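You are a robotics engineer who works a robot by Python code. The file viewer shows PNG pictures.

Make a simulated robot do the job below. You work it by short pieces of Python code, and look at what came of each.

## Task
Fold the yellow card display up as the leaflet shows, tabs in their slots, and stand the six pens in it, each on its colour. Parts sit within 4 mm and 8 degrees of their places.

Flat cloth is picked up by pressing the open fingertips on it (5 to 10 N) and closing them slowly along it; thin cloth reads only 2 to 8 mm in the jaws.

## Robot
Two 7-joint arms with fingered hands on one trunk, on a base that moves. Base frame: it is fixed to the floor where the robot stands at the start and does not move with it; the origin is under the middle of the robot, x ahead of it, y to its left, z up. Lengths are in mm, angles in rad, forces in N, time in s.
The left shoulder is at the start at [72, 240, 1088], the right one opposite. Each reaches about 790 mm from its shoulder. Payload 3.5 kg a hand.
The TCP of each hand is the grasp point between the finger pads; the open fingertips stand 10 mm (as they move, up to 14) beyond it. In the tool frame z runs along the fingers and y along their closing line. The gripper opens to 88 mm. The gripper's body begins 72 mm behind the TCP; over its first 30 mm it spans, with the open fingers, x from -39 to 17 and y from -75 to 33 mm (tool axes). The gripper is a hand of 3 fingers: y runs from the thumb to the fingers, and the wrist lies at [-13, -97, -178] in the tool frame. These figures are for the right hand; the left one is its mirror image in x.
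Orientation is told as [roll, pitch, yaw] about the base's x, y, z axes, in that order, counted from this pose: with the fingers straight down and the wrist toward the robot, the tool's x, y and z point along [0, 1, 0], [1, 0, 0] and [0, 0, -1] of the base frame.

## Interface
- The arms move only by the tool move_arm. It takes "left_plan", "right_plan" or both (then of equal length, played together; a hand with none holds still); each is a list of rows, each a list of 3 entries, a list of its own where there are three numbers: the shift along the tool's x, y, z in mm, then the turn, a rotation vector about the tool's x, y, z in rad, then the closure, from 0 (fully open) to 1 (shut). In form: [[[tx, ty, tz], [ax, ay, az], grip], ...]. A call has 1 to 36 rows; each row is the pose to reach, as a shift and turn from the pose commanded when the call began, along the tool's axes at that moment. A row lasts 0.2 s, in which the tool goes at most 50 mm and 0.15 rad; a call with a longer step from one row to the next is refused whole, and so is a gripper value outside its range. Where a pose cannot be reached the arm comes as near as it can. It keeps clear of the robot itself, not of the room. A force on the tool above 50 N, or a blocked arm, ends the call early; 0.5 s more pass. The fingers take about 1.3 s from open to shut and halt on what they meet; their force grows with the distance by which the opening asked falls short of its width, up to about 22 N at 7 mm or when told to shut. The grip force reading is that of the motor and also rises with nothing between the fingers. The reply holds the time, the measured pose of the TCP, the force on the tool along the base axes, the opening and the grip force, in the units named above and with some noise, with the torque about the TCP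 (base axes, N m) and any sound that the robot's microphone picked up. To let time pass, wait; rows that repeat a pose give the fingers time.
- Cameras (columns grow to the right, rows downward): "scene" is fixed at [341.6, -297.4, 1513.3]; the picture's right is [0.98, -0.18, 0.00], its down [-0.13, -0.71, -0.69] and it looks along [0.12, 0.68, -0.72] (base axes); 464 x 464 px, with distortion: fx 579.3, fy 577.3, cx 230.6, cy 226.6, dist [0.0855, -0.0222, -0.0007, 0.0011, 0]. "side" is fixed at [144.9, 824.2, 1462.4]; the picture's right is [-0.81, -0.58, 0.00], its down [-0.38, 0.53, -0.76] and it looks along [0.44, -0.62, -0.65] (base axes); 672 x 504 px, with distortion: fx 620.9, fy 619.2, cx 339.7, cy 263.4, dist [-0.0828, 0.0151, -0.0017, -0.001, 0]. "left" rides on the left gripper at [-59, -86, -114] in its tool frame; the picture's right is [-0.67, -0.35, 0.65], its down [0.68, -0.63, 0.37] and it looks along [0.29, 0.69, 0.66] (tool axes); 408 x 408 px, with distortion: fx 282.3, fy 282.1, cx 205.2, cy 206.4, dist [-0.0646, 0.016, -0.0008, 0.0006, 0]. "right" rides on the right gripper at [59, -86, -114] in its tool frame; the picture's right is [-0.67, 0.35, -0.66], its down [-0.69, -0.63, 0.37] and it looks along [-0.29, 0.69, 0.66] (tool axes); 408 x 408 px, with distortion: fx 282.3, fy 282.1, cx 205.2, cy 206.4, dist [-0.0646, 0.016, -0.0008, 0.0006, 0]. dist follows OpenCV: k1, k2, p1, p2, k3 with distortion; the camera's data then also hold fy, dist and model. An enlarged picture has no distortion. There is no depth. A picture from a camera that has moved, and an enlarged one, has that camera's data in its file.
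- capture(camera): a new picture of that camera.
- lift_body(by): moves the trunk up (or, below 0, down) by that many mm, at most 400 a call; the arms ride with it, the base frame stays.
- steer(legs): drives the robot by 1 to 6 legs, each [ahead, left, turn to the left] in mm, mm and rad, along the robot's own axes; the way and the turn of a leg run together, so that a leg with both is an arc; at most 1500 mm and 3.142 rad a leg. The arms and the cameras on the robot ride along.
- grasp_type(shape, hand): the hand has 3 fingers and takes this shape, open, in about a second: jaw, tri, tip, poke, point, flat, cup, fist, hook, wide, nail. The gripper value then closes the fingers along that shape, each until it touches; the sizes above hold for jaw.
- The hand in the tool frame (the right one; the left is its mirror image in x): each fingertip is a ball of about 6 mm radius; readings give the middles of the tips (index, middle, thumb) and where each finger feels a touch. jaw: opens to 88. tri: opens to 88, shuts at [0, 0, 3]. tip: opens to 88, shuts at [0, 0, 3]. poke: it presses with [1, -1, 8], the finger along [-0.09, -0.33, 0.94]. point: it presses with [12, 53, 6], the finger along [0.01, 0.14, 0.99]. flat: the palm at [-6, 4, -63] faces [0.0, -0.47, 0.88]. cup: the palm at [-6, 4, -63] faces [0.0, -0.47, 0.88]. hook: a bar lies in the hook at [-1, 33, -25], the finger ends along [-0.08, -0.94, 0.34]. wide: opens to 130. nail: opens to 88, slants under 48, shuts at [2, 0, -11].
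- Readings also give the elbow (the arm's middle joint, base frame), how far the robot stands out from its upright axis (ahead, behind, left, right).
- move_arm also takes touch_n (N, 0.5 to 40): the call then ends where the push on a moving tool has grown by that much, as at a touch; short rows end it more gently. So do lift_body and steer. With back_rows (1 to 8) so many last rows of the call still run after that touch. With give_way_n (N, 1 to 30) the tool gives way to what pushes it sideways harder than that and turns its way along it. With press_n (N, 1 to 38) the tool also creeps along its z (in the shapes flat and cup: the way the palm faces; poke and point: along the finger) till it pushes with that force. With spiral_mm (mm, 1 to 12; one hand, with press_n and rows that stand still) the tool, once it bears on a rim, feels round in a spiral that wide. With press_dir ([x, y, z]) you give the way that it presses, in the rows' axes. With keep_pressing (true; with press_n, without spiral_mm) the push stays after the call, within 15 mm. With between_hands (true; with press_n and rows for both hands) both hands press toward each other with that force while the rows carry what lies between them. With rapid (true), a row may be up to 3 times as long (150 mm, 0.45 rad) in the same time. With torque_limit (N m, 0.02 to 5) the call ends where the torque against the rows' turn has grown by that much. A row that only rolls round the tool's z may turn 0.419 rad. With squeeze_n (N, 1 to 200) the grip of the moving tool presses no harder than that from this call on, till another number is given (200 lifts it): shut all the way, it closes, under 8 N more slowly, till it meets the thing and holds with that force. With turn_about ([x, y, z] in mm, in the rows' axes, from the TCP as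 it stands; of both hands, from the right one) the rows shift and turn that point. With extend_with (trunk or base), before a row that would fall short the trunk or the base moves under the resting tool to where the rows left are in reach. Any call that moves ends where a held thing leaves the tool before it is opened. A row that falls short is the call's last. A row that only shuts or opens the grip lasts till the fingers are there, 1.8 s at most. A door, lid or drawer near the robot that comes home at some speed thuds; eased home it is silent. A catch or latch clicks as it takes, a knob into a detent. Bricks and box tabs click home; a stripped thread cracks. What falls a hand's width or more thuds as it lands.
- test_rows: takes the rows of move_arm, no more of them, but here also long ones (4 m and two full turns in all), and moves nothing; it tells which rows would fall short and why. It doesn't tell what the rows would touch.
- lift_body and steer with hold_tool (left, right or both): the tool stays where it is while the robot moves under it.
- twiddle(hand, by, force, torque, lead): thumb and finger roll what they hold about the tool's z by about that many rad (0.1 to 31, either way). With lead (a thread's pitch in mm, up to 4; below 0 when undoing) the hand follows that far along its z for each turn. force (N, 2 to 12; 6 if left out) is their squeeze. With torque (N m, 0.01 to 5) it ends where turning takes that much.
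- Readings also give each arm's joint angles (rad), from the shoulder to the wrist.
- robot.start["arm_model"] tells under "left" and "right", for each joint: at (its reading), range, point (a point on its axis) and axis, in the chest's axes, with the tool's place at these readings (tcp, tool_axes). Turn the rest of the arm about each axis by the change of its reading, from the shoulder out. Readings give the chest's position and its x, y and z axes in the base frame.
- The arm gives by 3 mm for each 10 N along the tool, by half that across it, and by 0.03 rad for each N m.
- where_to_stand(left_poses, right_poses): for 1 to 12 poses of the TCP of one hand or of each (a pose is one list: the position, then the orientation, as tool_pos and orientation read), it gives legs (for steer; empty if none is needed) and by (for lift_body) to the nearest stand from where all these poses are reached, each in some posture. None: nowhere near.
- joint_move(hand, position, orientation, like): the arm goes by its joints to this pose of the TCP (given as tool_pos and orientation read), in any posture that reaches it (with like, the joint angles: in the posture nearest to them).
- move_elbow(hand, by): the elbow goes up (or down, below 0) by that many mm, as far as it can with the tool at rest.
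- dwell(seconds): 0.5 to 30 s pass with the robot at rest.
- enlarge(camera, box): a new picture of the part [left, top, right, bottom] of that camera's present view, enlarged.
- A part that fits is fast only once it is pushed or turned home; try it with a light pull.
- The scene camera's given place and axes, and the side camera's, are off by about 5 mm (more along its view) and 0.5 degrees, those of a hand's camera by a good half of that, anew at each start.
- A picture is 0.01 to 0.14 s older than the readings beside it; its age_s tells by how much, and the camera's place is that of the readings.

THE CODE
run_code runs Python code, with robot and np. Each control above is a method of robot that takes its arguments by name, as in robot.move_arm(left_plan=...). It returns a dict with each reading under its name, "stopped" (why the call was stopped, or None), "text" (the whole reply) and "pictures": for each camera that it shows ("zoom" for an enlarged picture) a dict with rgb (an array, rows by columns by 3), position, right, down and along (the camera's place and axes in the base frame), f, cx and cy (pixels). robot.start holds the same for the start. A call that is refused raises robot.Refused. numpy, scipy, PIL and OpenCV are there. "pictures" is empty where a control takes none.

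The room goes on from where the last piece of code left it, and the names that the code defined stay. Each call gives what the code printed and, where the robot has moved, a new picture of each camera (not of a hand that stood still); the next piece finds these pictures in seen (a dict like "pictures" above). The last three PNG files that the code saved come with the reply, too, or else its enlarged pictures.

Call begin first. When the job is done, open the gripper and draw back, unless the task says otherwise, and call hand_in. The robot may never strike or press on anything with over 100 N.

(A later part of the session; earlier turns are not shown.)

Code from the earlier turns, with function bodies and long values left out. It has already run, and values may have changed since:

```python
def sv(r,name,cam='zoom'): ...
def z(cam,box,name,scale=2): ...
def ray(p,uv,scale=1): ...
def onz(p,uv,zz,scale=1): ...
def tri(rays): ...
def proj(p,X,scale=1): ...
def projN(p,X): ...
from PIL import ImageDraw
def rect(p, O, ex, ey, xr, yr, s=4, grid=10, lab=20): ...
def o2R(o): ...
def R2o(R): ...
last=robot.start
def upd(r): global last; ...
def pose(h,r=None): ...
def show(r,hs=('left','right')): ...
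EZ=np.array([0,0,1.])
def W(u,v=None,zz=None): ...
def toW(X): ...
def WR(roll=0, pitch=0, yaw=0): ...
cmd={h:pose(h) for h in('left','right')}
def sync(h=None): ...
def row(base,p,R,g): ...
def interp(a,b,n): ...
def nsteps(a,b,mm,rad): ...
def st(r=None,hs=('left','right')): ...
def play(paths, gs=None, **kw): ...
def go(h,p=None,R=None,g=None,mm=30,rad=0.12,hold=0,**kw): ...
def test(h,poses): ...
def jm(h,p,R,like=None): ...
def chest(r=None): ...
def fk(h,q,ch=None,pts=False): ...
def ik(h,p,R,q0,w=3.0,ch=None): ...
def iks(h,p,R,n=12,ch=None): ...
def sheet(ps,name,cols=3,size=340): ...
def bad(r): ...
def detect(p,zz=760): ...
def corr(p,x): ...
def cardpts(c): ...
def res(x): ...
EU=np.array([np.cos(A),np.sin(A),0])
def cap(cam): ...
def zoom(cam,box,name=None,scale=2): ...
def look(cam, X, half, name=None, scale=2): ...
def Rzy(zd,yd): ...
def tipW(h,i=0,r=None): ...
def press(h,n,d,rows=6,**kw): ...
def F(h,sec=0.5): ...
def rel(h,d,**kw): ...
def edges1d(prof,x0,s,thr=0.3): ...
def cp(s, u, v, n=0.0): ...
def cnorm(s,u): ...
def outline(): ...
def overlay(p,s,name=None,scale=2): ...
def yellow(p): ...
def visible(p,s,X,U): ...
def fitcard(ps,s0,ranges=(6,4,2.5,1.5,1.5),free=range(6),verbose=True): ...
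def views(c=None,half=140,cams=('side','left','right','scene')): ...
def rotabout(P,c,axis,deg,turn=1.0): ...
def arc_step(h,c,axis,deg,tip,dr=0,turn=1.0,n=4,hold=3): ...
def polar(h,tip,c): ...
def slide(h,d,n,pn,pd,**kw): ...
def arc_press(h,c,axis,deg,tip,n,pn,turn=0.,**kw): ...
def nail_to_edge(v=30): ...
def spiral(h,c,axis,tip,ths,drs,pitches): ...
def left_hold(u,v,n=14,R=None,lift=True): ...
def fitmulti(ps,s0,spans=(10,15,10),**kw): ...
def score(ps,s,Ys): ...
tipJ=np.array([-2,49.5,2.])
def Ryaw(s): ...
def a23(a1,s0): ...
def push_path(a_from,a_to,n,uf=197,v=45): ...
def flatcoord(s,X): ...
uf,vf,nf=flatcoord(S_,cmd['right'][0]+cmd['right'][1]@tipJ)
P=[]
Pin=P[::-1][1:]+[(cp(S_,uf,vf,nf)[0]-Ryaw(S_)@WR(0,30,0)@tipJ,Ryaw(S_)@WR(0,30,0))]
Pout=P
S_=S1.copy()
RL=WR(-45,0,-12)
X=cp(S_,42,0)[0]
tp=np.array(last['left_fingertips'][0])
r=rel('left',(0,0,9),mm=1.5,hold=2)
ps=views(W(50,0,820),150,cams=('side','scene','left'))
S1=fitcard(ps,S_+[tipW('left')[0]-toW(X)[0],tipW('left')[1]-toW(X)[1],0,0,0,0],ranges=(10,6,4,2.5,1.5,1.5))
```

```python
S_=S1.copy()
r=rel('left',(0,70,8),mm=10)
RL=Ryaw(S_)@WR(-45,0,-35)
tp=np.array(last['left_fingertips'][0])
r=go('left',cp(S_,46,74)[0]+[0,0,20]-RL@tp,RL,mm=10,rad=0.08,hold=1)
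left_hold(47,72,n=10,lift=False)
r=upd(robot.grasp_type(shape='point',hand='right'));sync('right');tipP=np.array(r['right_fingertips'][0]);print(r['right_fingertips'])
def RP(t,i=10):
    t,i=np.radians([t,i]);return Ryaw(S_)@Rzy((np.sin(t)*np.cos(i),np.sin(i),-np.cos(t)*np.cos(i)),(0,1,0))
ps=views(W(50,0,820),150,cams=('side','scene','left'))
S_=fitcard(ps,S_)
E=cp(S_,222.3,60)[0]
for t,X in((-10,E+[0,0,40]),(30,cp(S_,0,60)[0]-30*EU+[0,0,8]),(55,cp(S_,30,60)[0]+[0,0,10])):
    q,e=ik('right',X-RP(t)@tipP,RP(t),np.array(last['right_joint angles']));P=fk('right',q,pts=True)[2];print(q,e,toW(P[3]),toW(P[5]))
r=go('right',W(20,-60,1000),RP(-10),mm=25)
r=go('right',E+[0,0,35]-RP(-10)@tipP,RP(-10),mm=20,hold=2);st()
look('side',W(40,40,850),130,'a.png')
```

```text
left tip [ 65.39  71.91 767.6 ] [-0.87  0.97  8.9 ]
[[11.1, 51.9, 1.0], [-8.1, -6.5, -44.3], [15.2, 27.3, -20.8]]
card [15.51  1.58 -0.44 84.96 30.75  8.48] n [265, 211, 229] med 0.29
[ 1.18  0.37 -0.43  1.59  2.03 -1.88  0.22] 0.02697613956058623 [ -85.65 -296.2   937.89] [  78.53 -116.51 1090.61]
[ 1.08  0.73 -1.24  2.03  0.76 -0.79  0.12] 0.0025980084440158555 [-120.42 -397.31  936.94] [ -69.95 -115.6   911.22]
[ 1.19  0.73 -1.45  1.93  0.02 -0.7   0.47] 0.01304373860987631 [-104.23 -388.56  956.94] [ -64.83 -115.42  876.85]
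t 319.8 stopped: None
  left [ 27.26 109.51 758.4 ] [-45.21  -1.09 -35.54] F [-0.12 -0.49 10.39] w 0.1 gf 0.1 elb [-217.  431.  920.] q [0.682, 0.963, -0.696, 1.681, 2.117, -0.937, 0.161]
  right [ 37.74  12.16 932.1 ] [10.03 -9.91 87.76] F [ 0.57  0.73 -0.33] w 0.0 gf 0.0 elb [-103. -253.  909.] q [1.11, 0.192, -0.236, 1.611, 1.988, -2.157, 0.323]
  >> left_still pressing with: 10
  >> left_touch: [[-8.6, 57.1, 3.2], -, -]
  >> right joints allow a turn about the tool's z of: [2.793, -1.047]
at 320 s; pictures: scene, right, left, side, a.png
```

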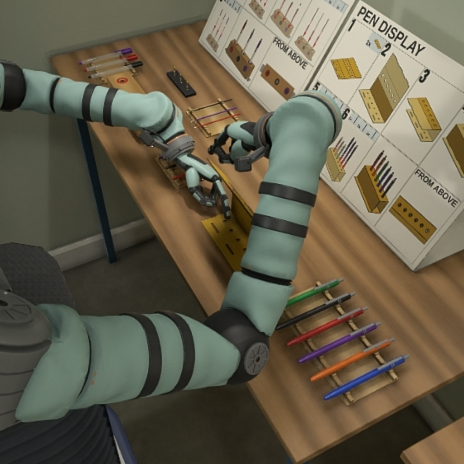

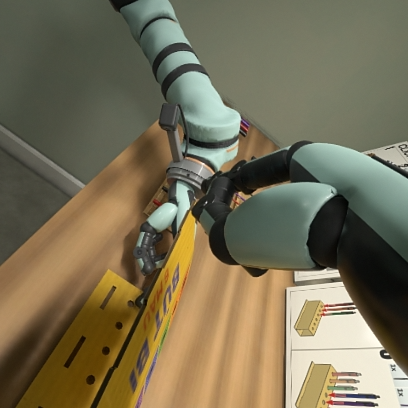

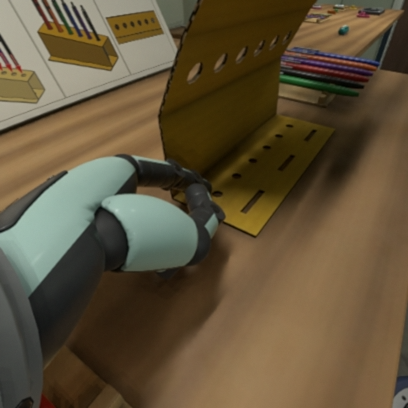

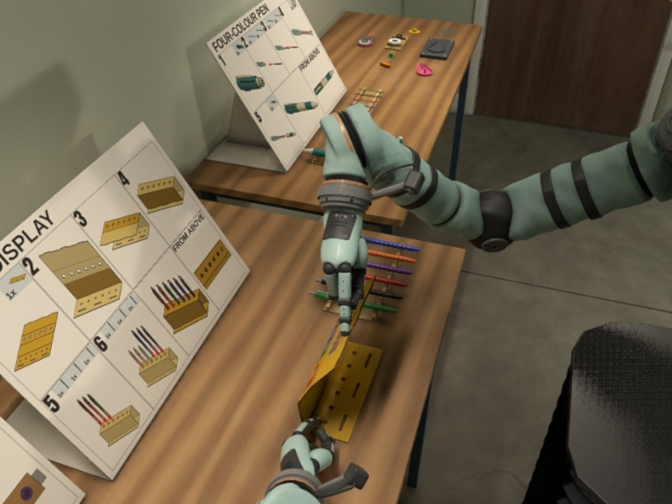

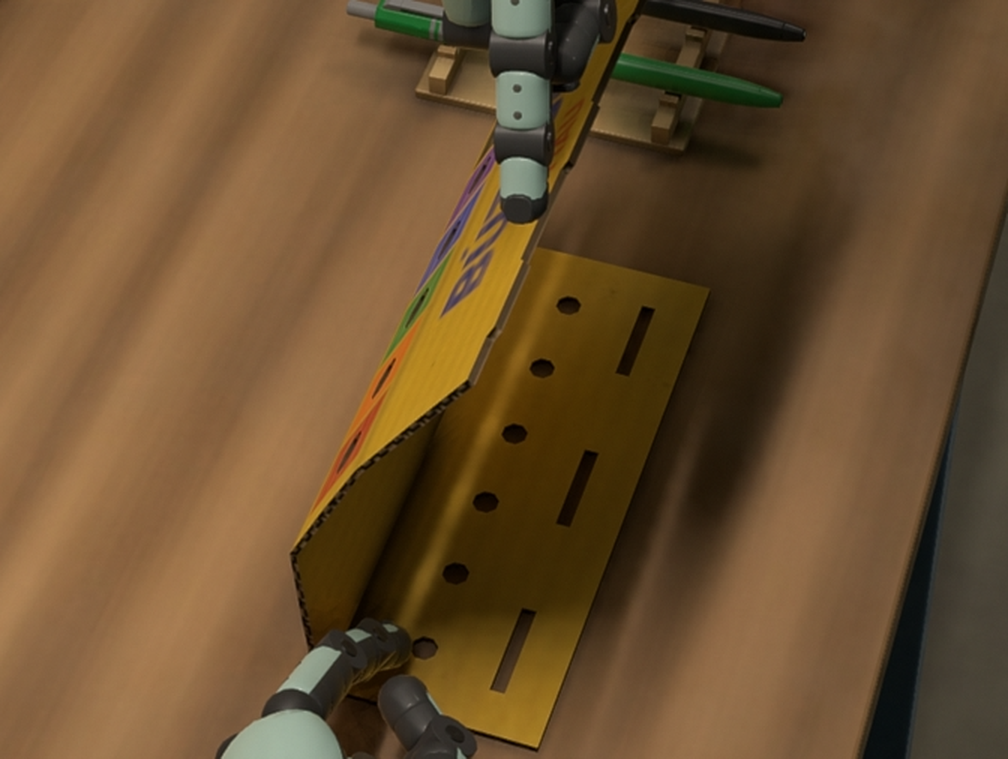

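```python
r=upd(robot.move_elbow(hand='right',by=90));sync('right');st(hs=['right'])
tipP=np.array(last['right_fingertips'][0]);print(tipP)
def dirW(deg): return Ryaw(S_)@(EU*np.cos(np.radians(deg))+EZ*np.sin(np.radians(deg)))
ps=views(W(50,0,820),150);S_=fitcard(ps,S_);E=cp(S_,222.3,60)[0]
r=go('right',E+14*dirW(112)-RP(-10)@tipP,RP(-10),mm=8,hold=3);print(tipW('right'),toW(E+14*dirW(112)))
err=(E+14*dirW(112))-W(tipW('right'));print(err)
r=go('right',E+3*dirW(112)+err*0.7-RP(-10)@tipP,RP(-10),mm=2,hold=3);st(hs=['right']);print(tipW('right'))
look('side',E,40,'a.png');look('left',E,40,'b.png');look('right',E,40,'c.png')
```

```text
t 321.0 stopped: None
  right [ 37.58  11.68 932.1 ] [10.03 -9.8  87.76] F [-0.16 -0.16 -0.3 ] w 0.0 gf 0.0 elb [ -69. -347. 1001.] q [1.333, 0.627, -0.775, 1.623, 2.128, -1.445, 0.037]
  >> left_still pressing with: 10
  >> left_touch: [[-9.3, 56.7, 2.9], -, -]
[11.2 48.4  1.7]
card [15.59  1.82 -0.61 85.08 30.64  8.02] n [239, 228, 126, 252] med 0.33
[ 24.82  60.88 920.6 ] [ 25.72  61.72 920.04]
[ 0.6   1.07 -0.56]
t 325.0 stopped: None
  right [ 39.48  11.39 899.9 ] [10.03 -9.91 87.76] F [-0.34  0.08  0.52] w 80.6 gf 0.0 elb [ -79. -346.  981.] q [1.276, 0.6, -0.787, 1.606, 2.075, -1.415, -0.019]
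  >> left_still pressing with: 10
  >> left_touch: [[-9.4, 56.5, 4.6], -, -]
  >> right joints allow a turn about the tool's z of: [2.793, -1.047]
[ 30.57  61.93 910.93]
at 325 s; pictures: scene, right, side, a.png, b.png, c.png
```

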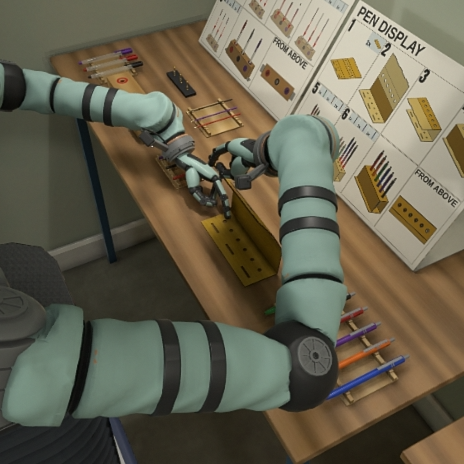

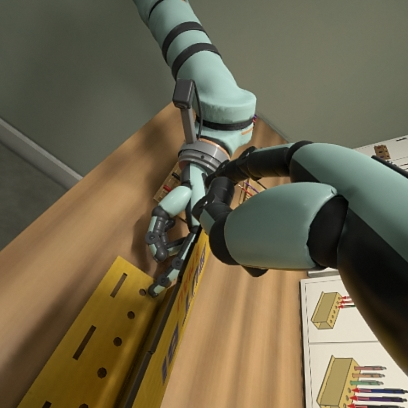

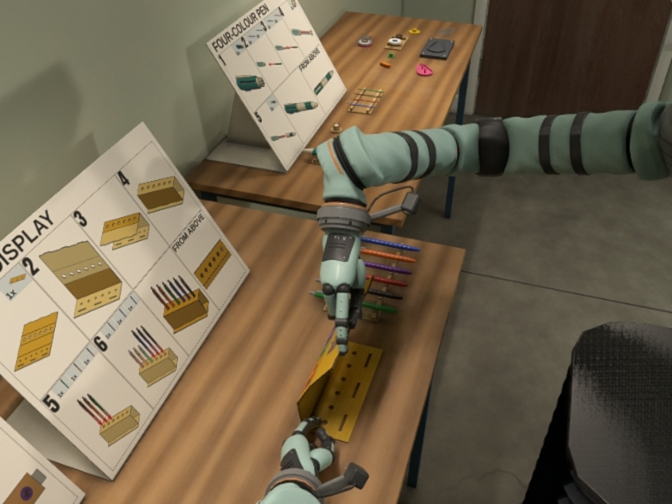

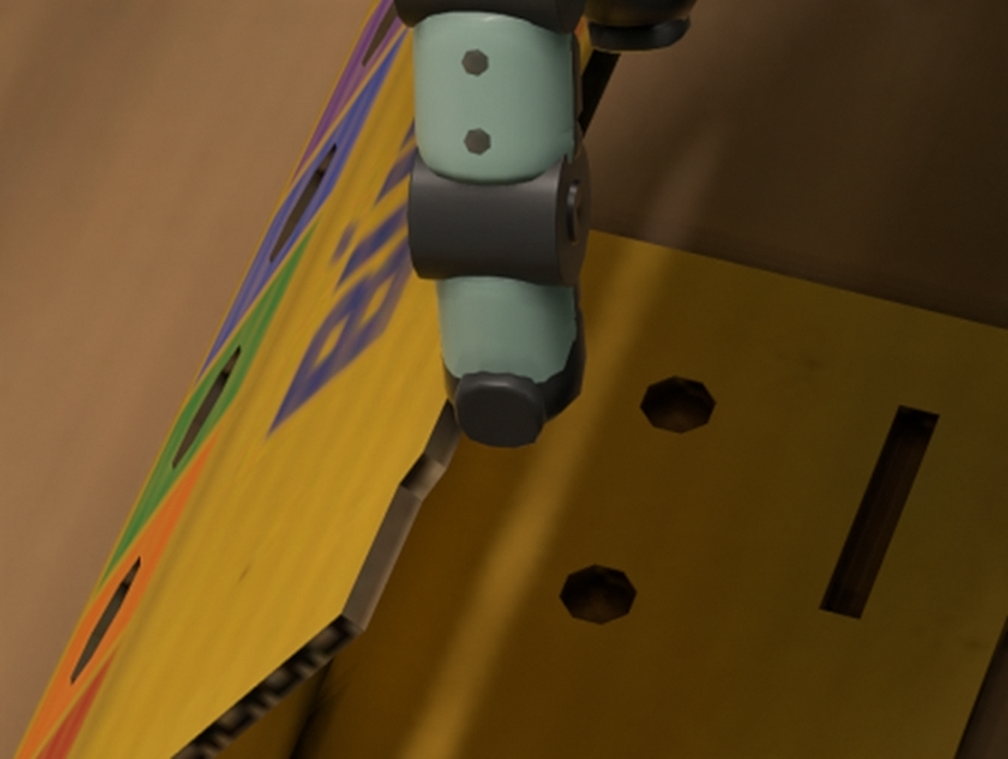

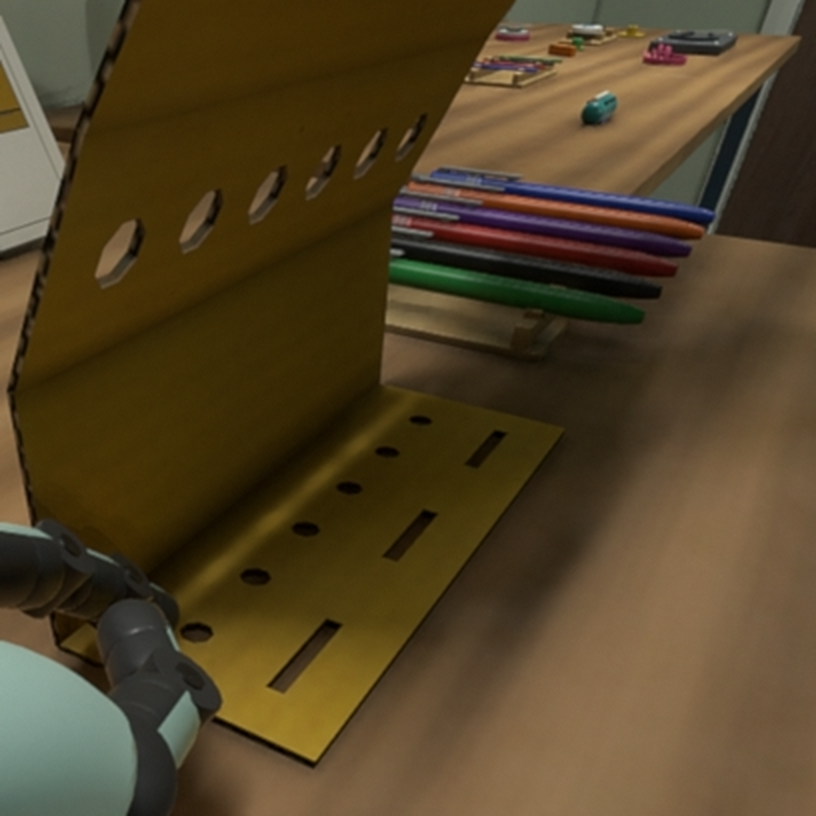

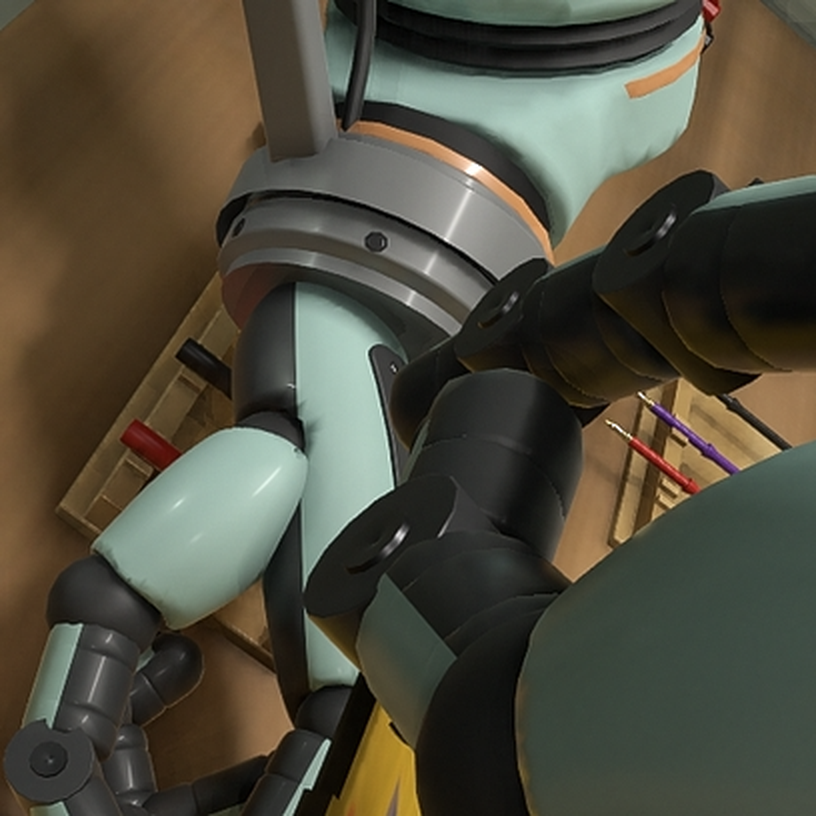

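```python
ps=views(W(50,30,860),90);S1=fitcard(ps,S_)
def mark(im,p,X,scale=2,rad=6):
    scale=scale if p['rgb'].shape[1]<600 else scale*0.75
    uv=(projN(p,X)+0.5)*scale-0.5;rr=rad*p['f']/((X-p['position'])@p['along'])*scale
    ImageDraw.Draw(im).ellipse([uv[0]-rr,uv[1]-rr,uv[0]+rr,uv[1]+rr],outline=(255,0,0));return im
T=W(tipW('right'))
for p,n in((ps[0],'a.png'),(look('right',E,70),'b.png'),(ps[3],'c.png')): mark(overlay(p,S1),p,T).save(n)
```

```text
card [15.46  1.62 -0.61 83.36 32.19  6.88] n [157, 231, 118, 138] med 0.3
at 325 s; pictures: a.png, b.png, c.png
```

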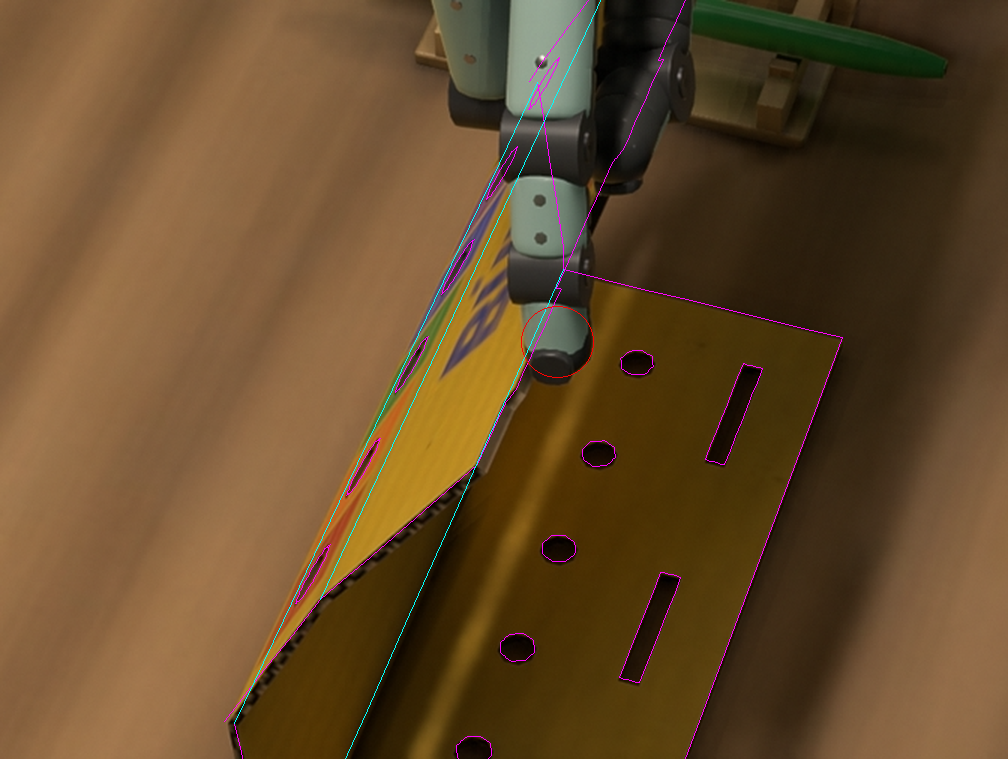

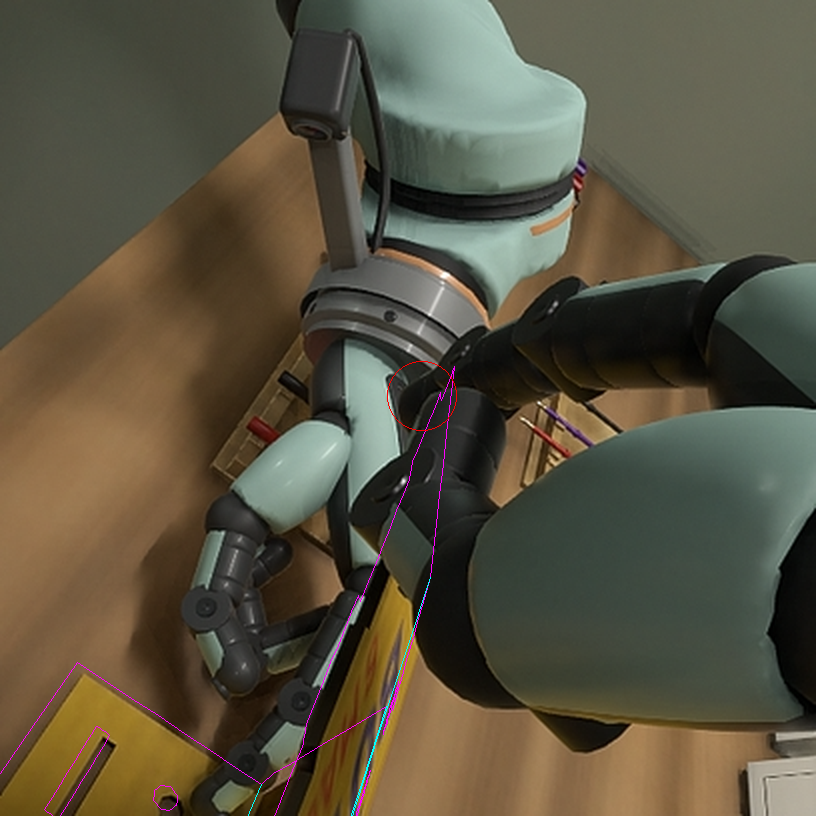

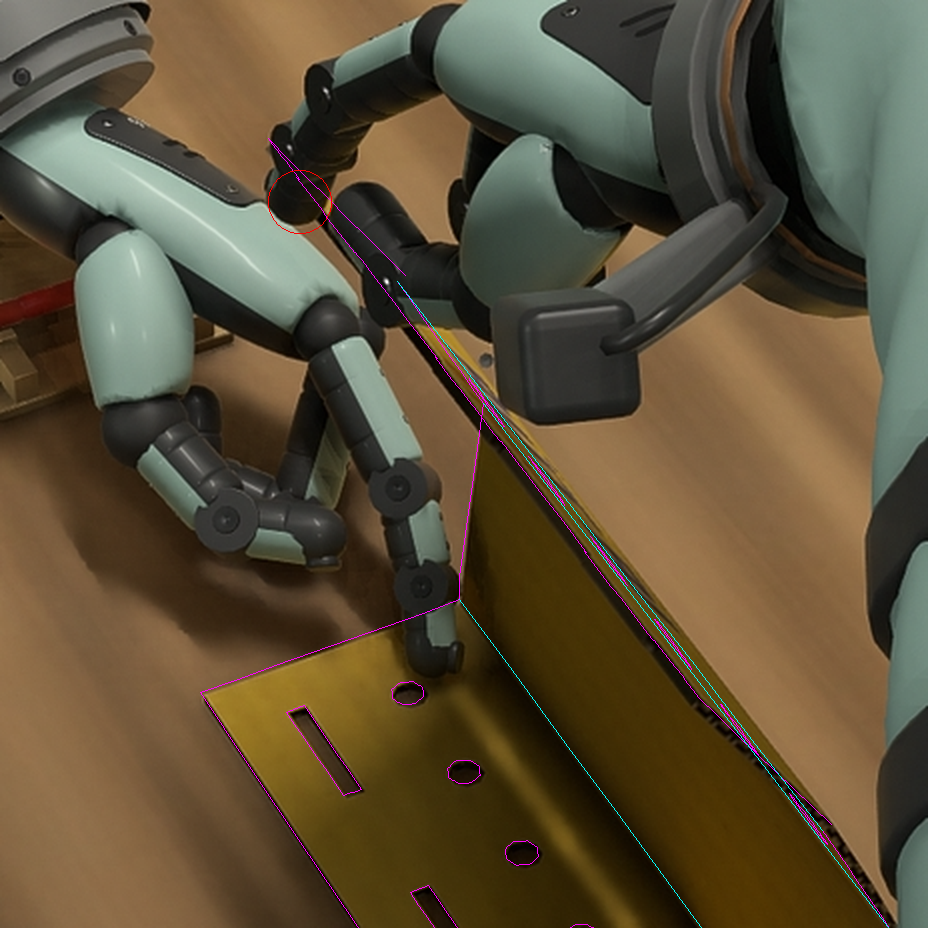

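```python
r=rel('right',(0,0,14),mm=3,hold=3)
ps=views(W(50,30,860),110);S_=fitcard([ps[0],ps[1],ps[3]],S_);E=cp(S_,222.3,60)[0];print(toW(E),tipW('right'))
T=W(tipW('right'))
p=look('side',E,45);mark(overlay(p,S_),p,T).save('a.png')
p=look('scene',E,45);mark(overlay(p,S_),p,T).save('b.png')
```

```text
card [15.33  1.7  -0.58 83.59 31.58  7.43] n [179, 236, 191] med 0.25
[ 33.47  61.52 907.73] [ 32.54  63.63 924.34]
at 327 s; pictures: scene, right, side, a.png, b.png
```

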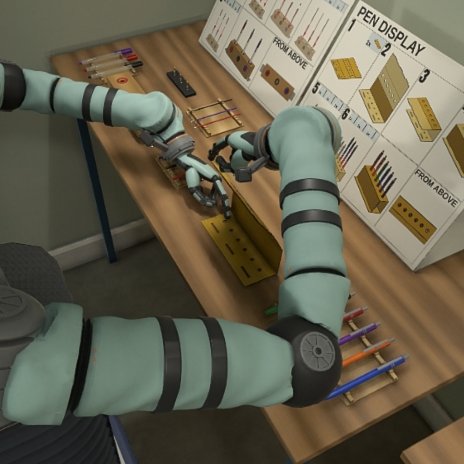

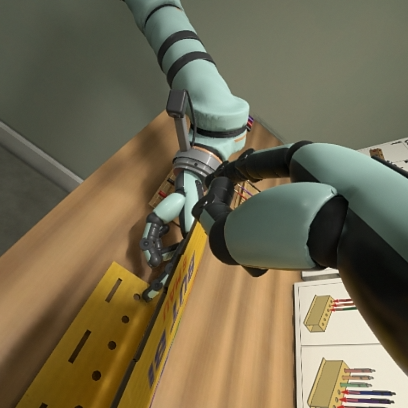

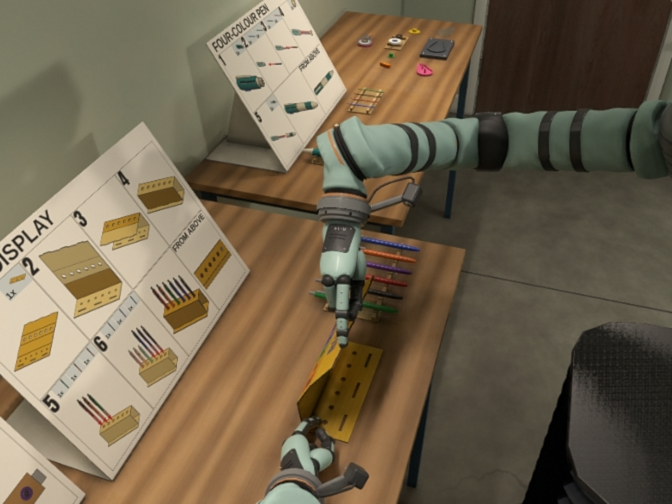

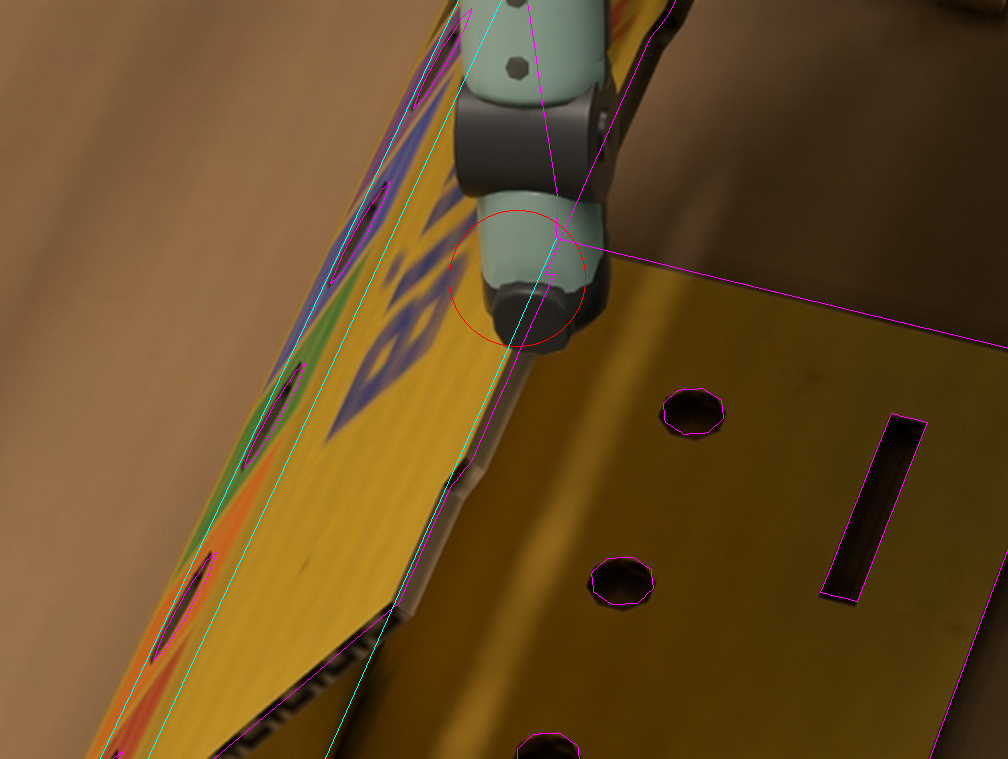

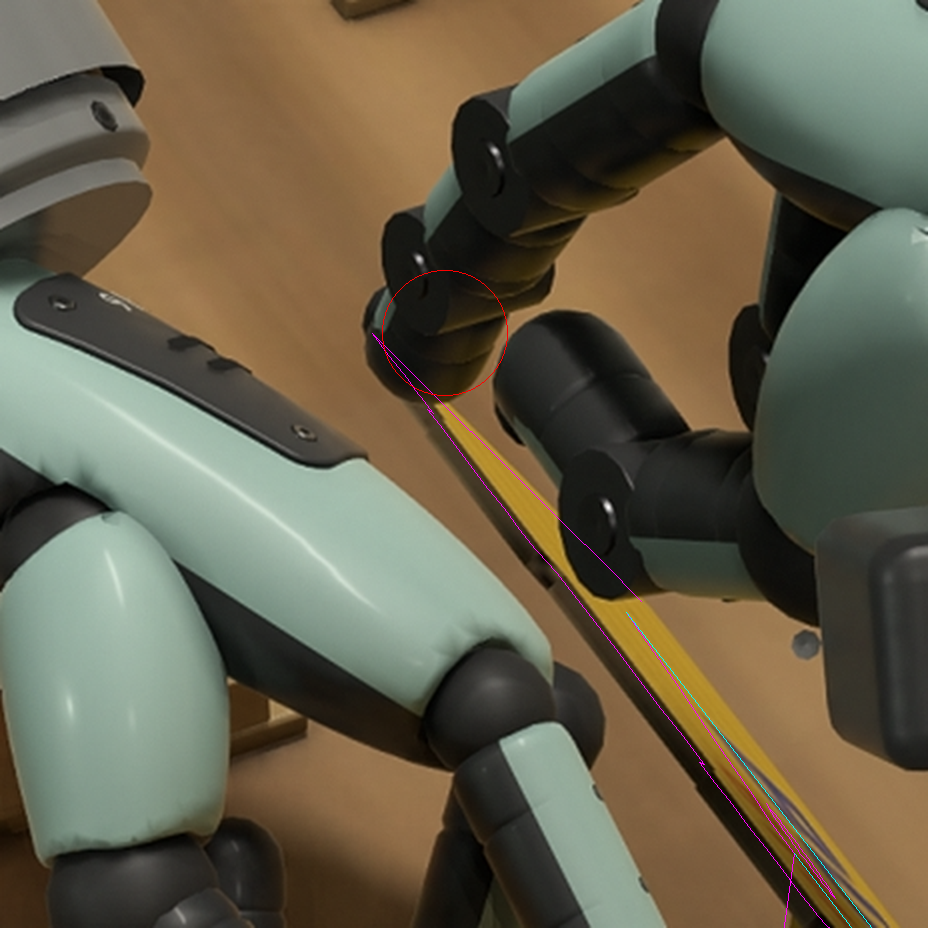

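```python
print(toW(cmd['right'][0]+cmd['right'][1]@tipP))
r=rel('right',(1.5,0,0),hold=2)
r=rel('right',(0,0,-19),mm=1,touch_n=1.5);st(hs=['right']);print(tipW('right'),r['right_fingertips'])
ps=views(W(50,30,860),110);S1=fitcard([ps[0],ps[1],ps[3]],S_)
T=W(tipW('right'))
p=look('side',E,45);mark(overlay(p,S_),p,T).save('a.png')
```

```text
[ 30.47  62.25 923.45]
t 331.8 stopped: stopped in row 19 (right hand): the force on the tool changed by as much as was asked; the commanded pose now lies on the row's line, as far along as the tool got
  right [ 42.39  11.61 896.9 ] [10.03 -9.91 87.76] F [ 0.54 -0.28  0.4 ] w 80.6 gf 0.0 elb [ -76. -345.  982.] q [1.272, 0.599, -0.787, 1.597, 2.077, -1.414, -0.031]
  >> left_still pressing with: 10
  >> left_touch: [[-8.9, 56.2, 4.1], -, -]
  >> right_touch: [[7.3, 52.7, 3.8], -, -]
  >> right joints allow a turn about the tool's z of: [2.793, -1.222]
  >> stopped in row 19 (right hand): the force on the tool changed by as much as was asked; the commanded pose now lies on the row's line, as far along as the tool got
[ 33.03  62.62 908.81] [[11.7, 51.9, -1.0], [-8.0, -6.4, -48.1], [13.9, 24.5, -22.6]]
card [15.32  1.71 -0.57 80.48 35.2   8.06] n [178, 230, 173] med 0.24
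at 332 s; pictures: scene, right, side, a.png
```

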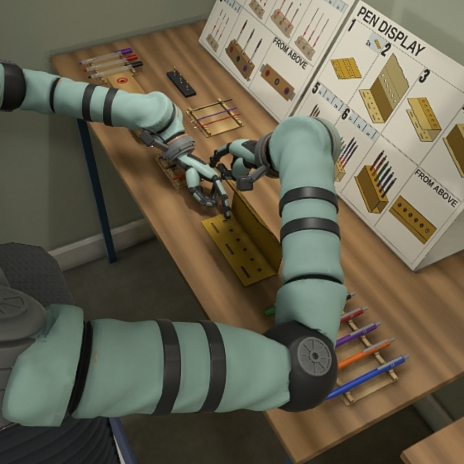

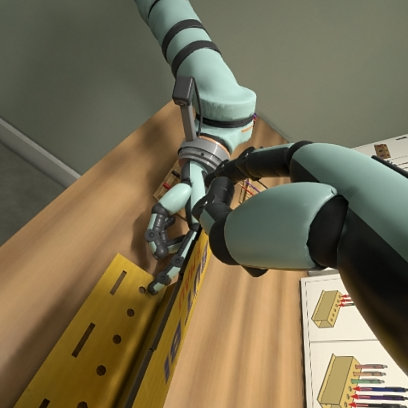

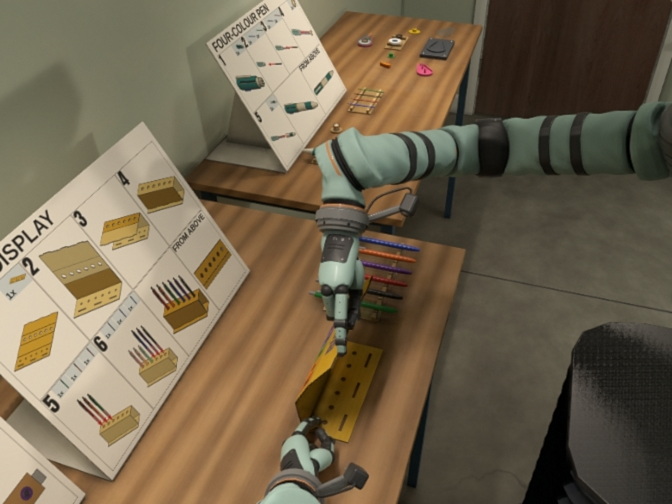

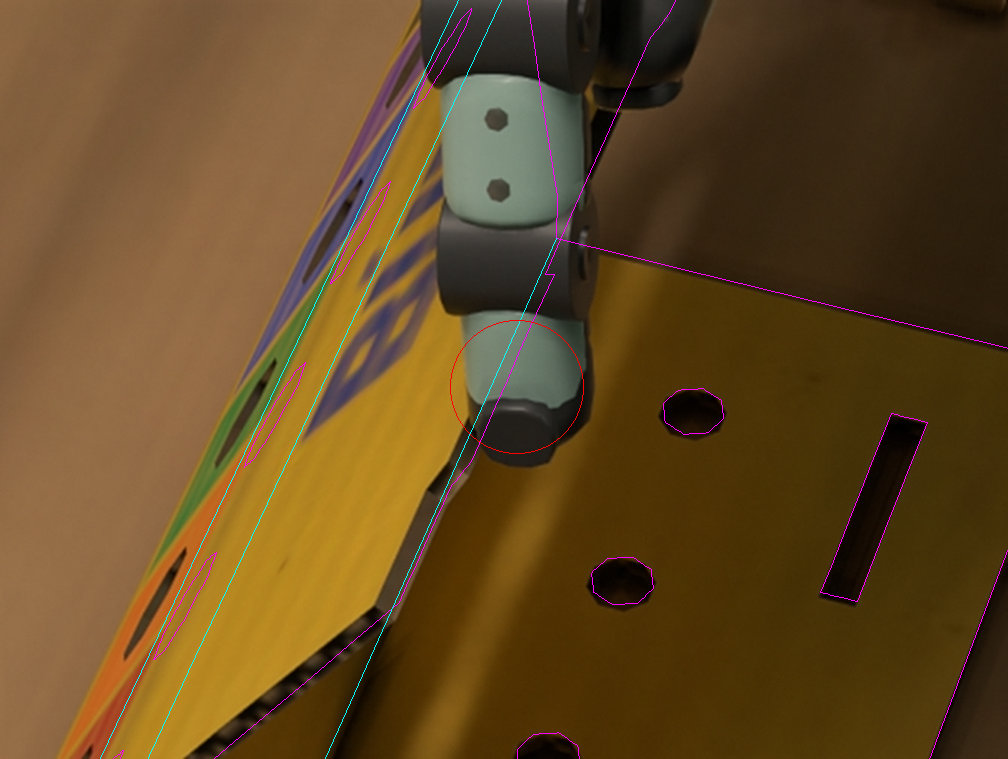

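```python
r=rel('right',(0,0,7),mm=2,hold=1);r=rel('right',(3.0,0,0),hold=2)
r=rel('right',(0,0,-9),mm=1,touch_n=1.5);print(tipW('right'),r['right_fingertips'][0],r.get('right_touch'))
ps=views(W(50,30,860),110);S1=fitcard([ps[0],ps[1],ps[3]],S_)
T=W(tipW('right'))
p=look('side',E,45);mark(overlay(p,S_),p,T).save('a.png')
```

```text
[ 34.91  63.91 907.91] [11.7, 51.9, -1.0] None
card [15.29  1.68 -0.58 80.31 32.03  8.85] n [185, 235, 188] med 0.29
at 336 s; pictures: scene, side, a.png
```

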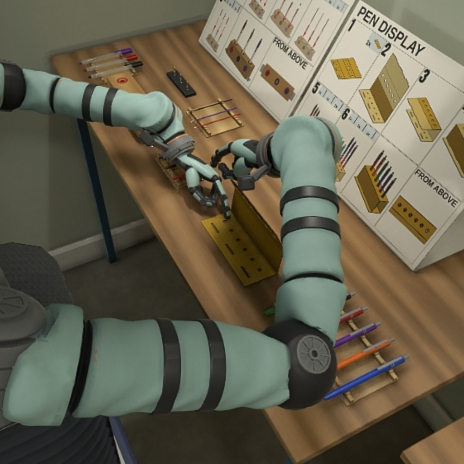

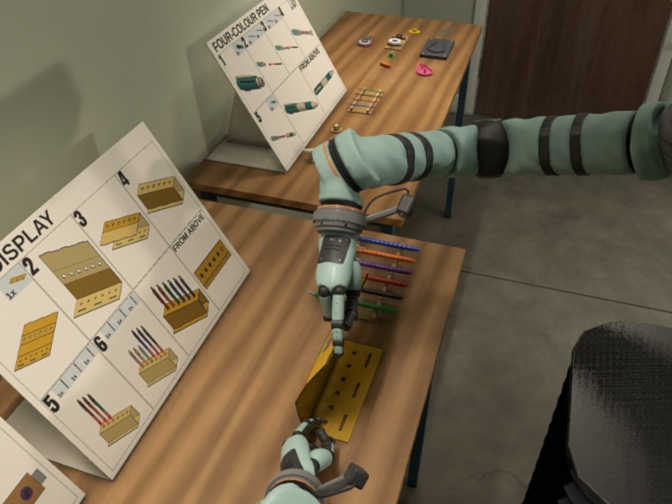

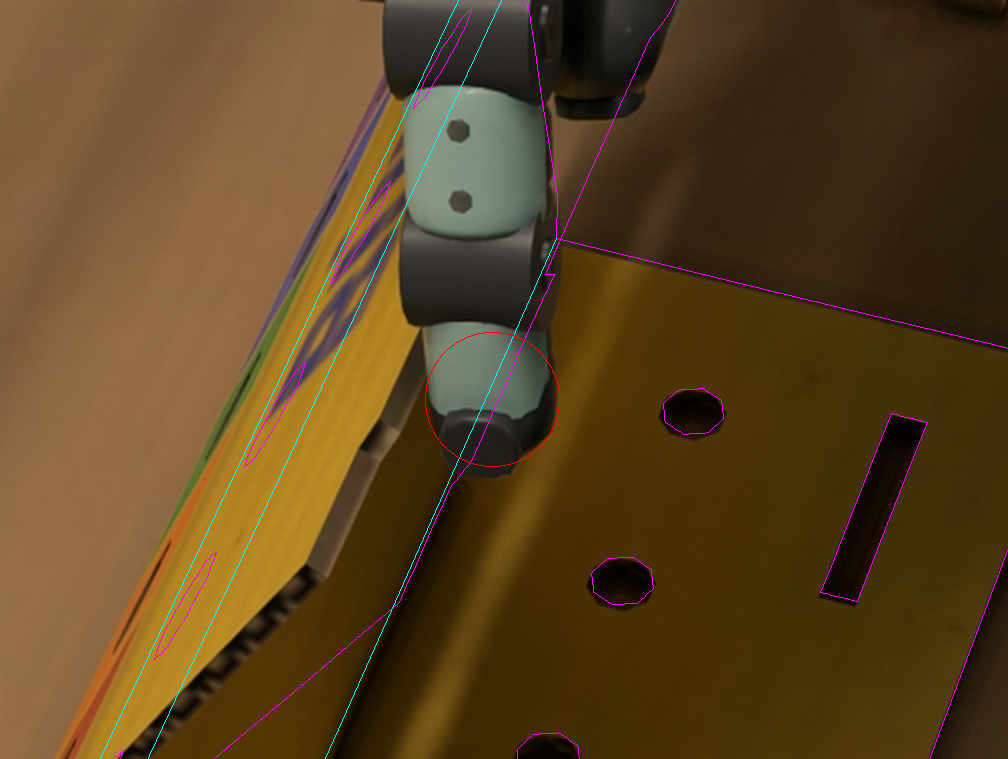

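```python
tipP=np.array([11.2,51.5,0.5])
r=rel('right',(-3,0,18),mm=3,hold=3)
ps=views(W(50,30,860),110);S_=fitcard([ps[0],ps[1],ps[3]],S1);E=cp(S_,222.3,60)[0];print(toW(E))
r=go('right',E+13*dirW(105)+2.0*EU-RP(-10)@tipP,RP(-10),mm=3,hold=3)
print(tipW('right'),toW(cmd['right'][0]+cmd['right'][1]@tipP))
p=look('side',E,45);mark(overlay(p,S_),p,cmd['right'][0]+cmd['right'][1]@tipP).save('a.png')
```

```text
card [15.17  1.71 -0.55 80.39 31.81  8.94] n [189, 234, 199] med 0.29
[ 39.88  61.47 909.04]
[ 37.59  62.1  923.91] [ 38.51  61.51 921.6 ]
at 339 s; pictures: scene, right, left, side, a.png
```

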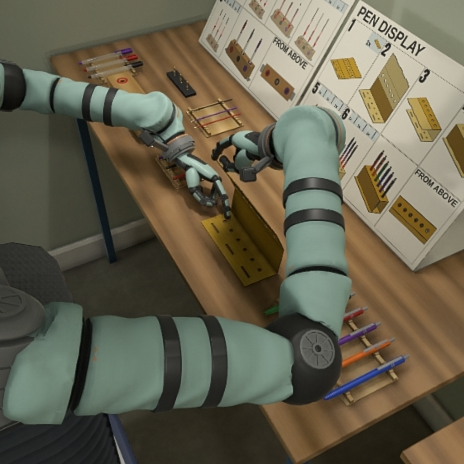

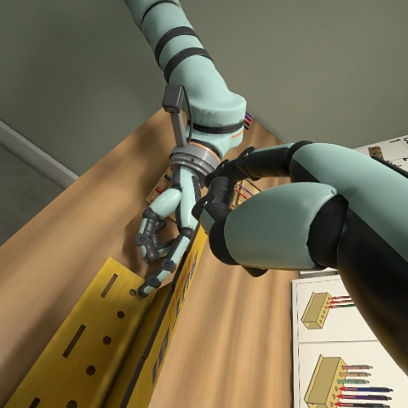

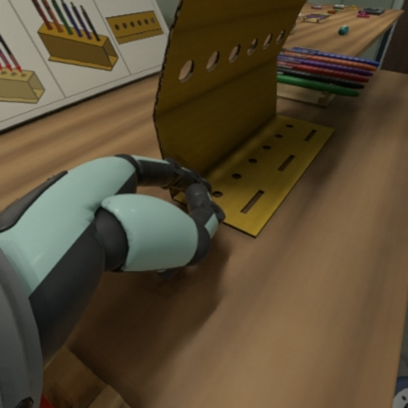

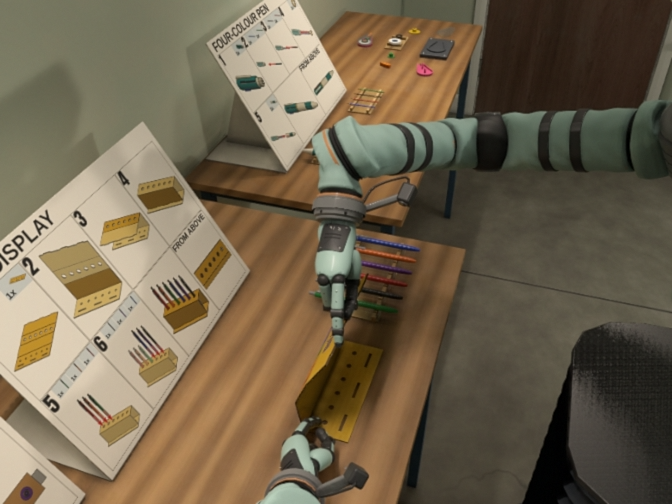

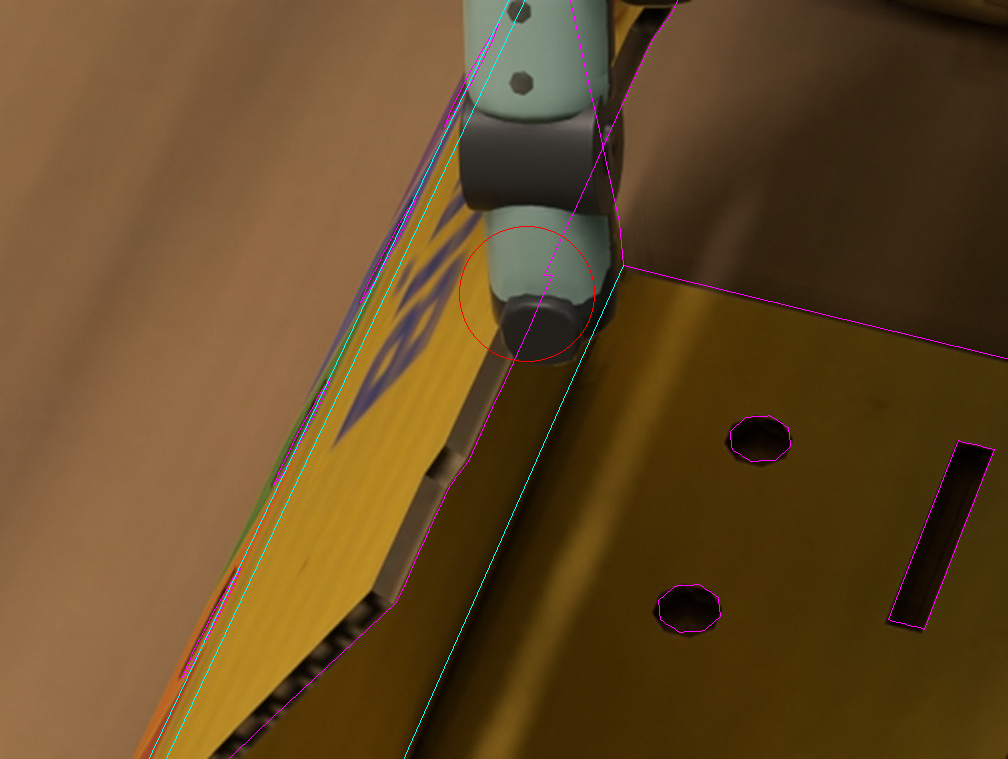

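```python
r=rel('right',(4.8,0,0),mm=2,hold=3)
look('side',E,45,'a.png')
r=go('right',cmd['right'][0]-11.5*dirW(105),mm=1,hold=3);st(hs=['right']);print(tipW('right'),r['right_fingertips'][0],r.get('right_touch'))
look('side',E,45,'b.png')
```

```text
t 343.8 stopped: None
  right [ 55.36  11.13 901.2 ] [10.03 -9.91 87.76] F [-0.07 -0.09  0.13] w 80.6 gf 0.1 elb [ -73. -342.  983.] q [1.293, 0.588, -0.782, 1.538, 2.103, -1.433, -0.061]
  >> left_still pressing with: 10
  >> left_touch: [[-8.5, 57.9, 4.2], -, -]
  >> right joints allow a turn about the tool's z of: [2.967, -1.047]
[ 47.22  62.9  912.52] [10.4, 52.6, -0.5] None
at 344 s; pictures: scene, right, side, a.png, b.png
```

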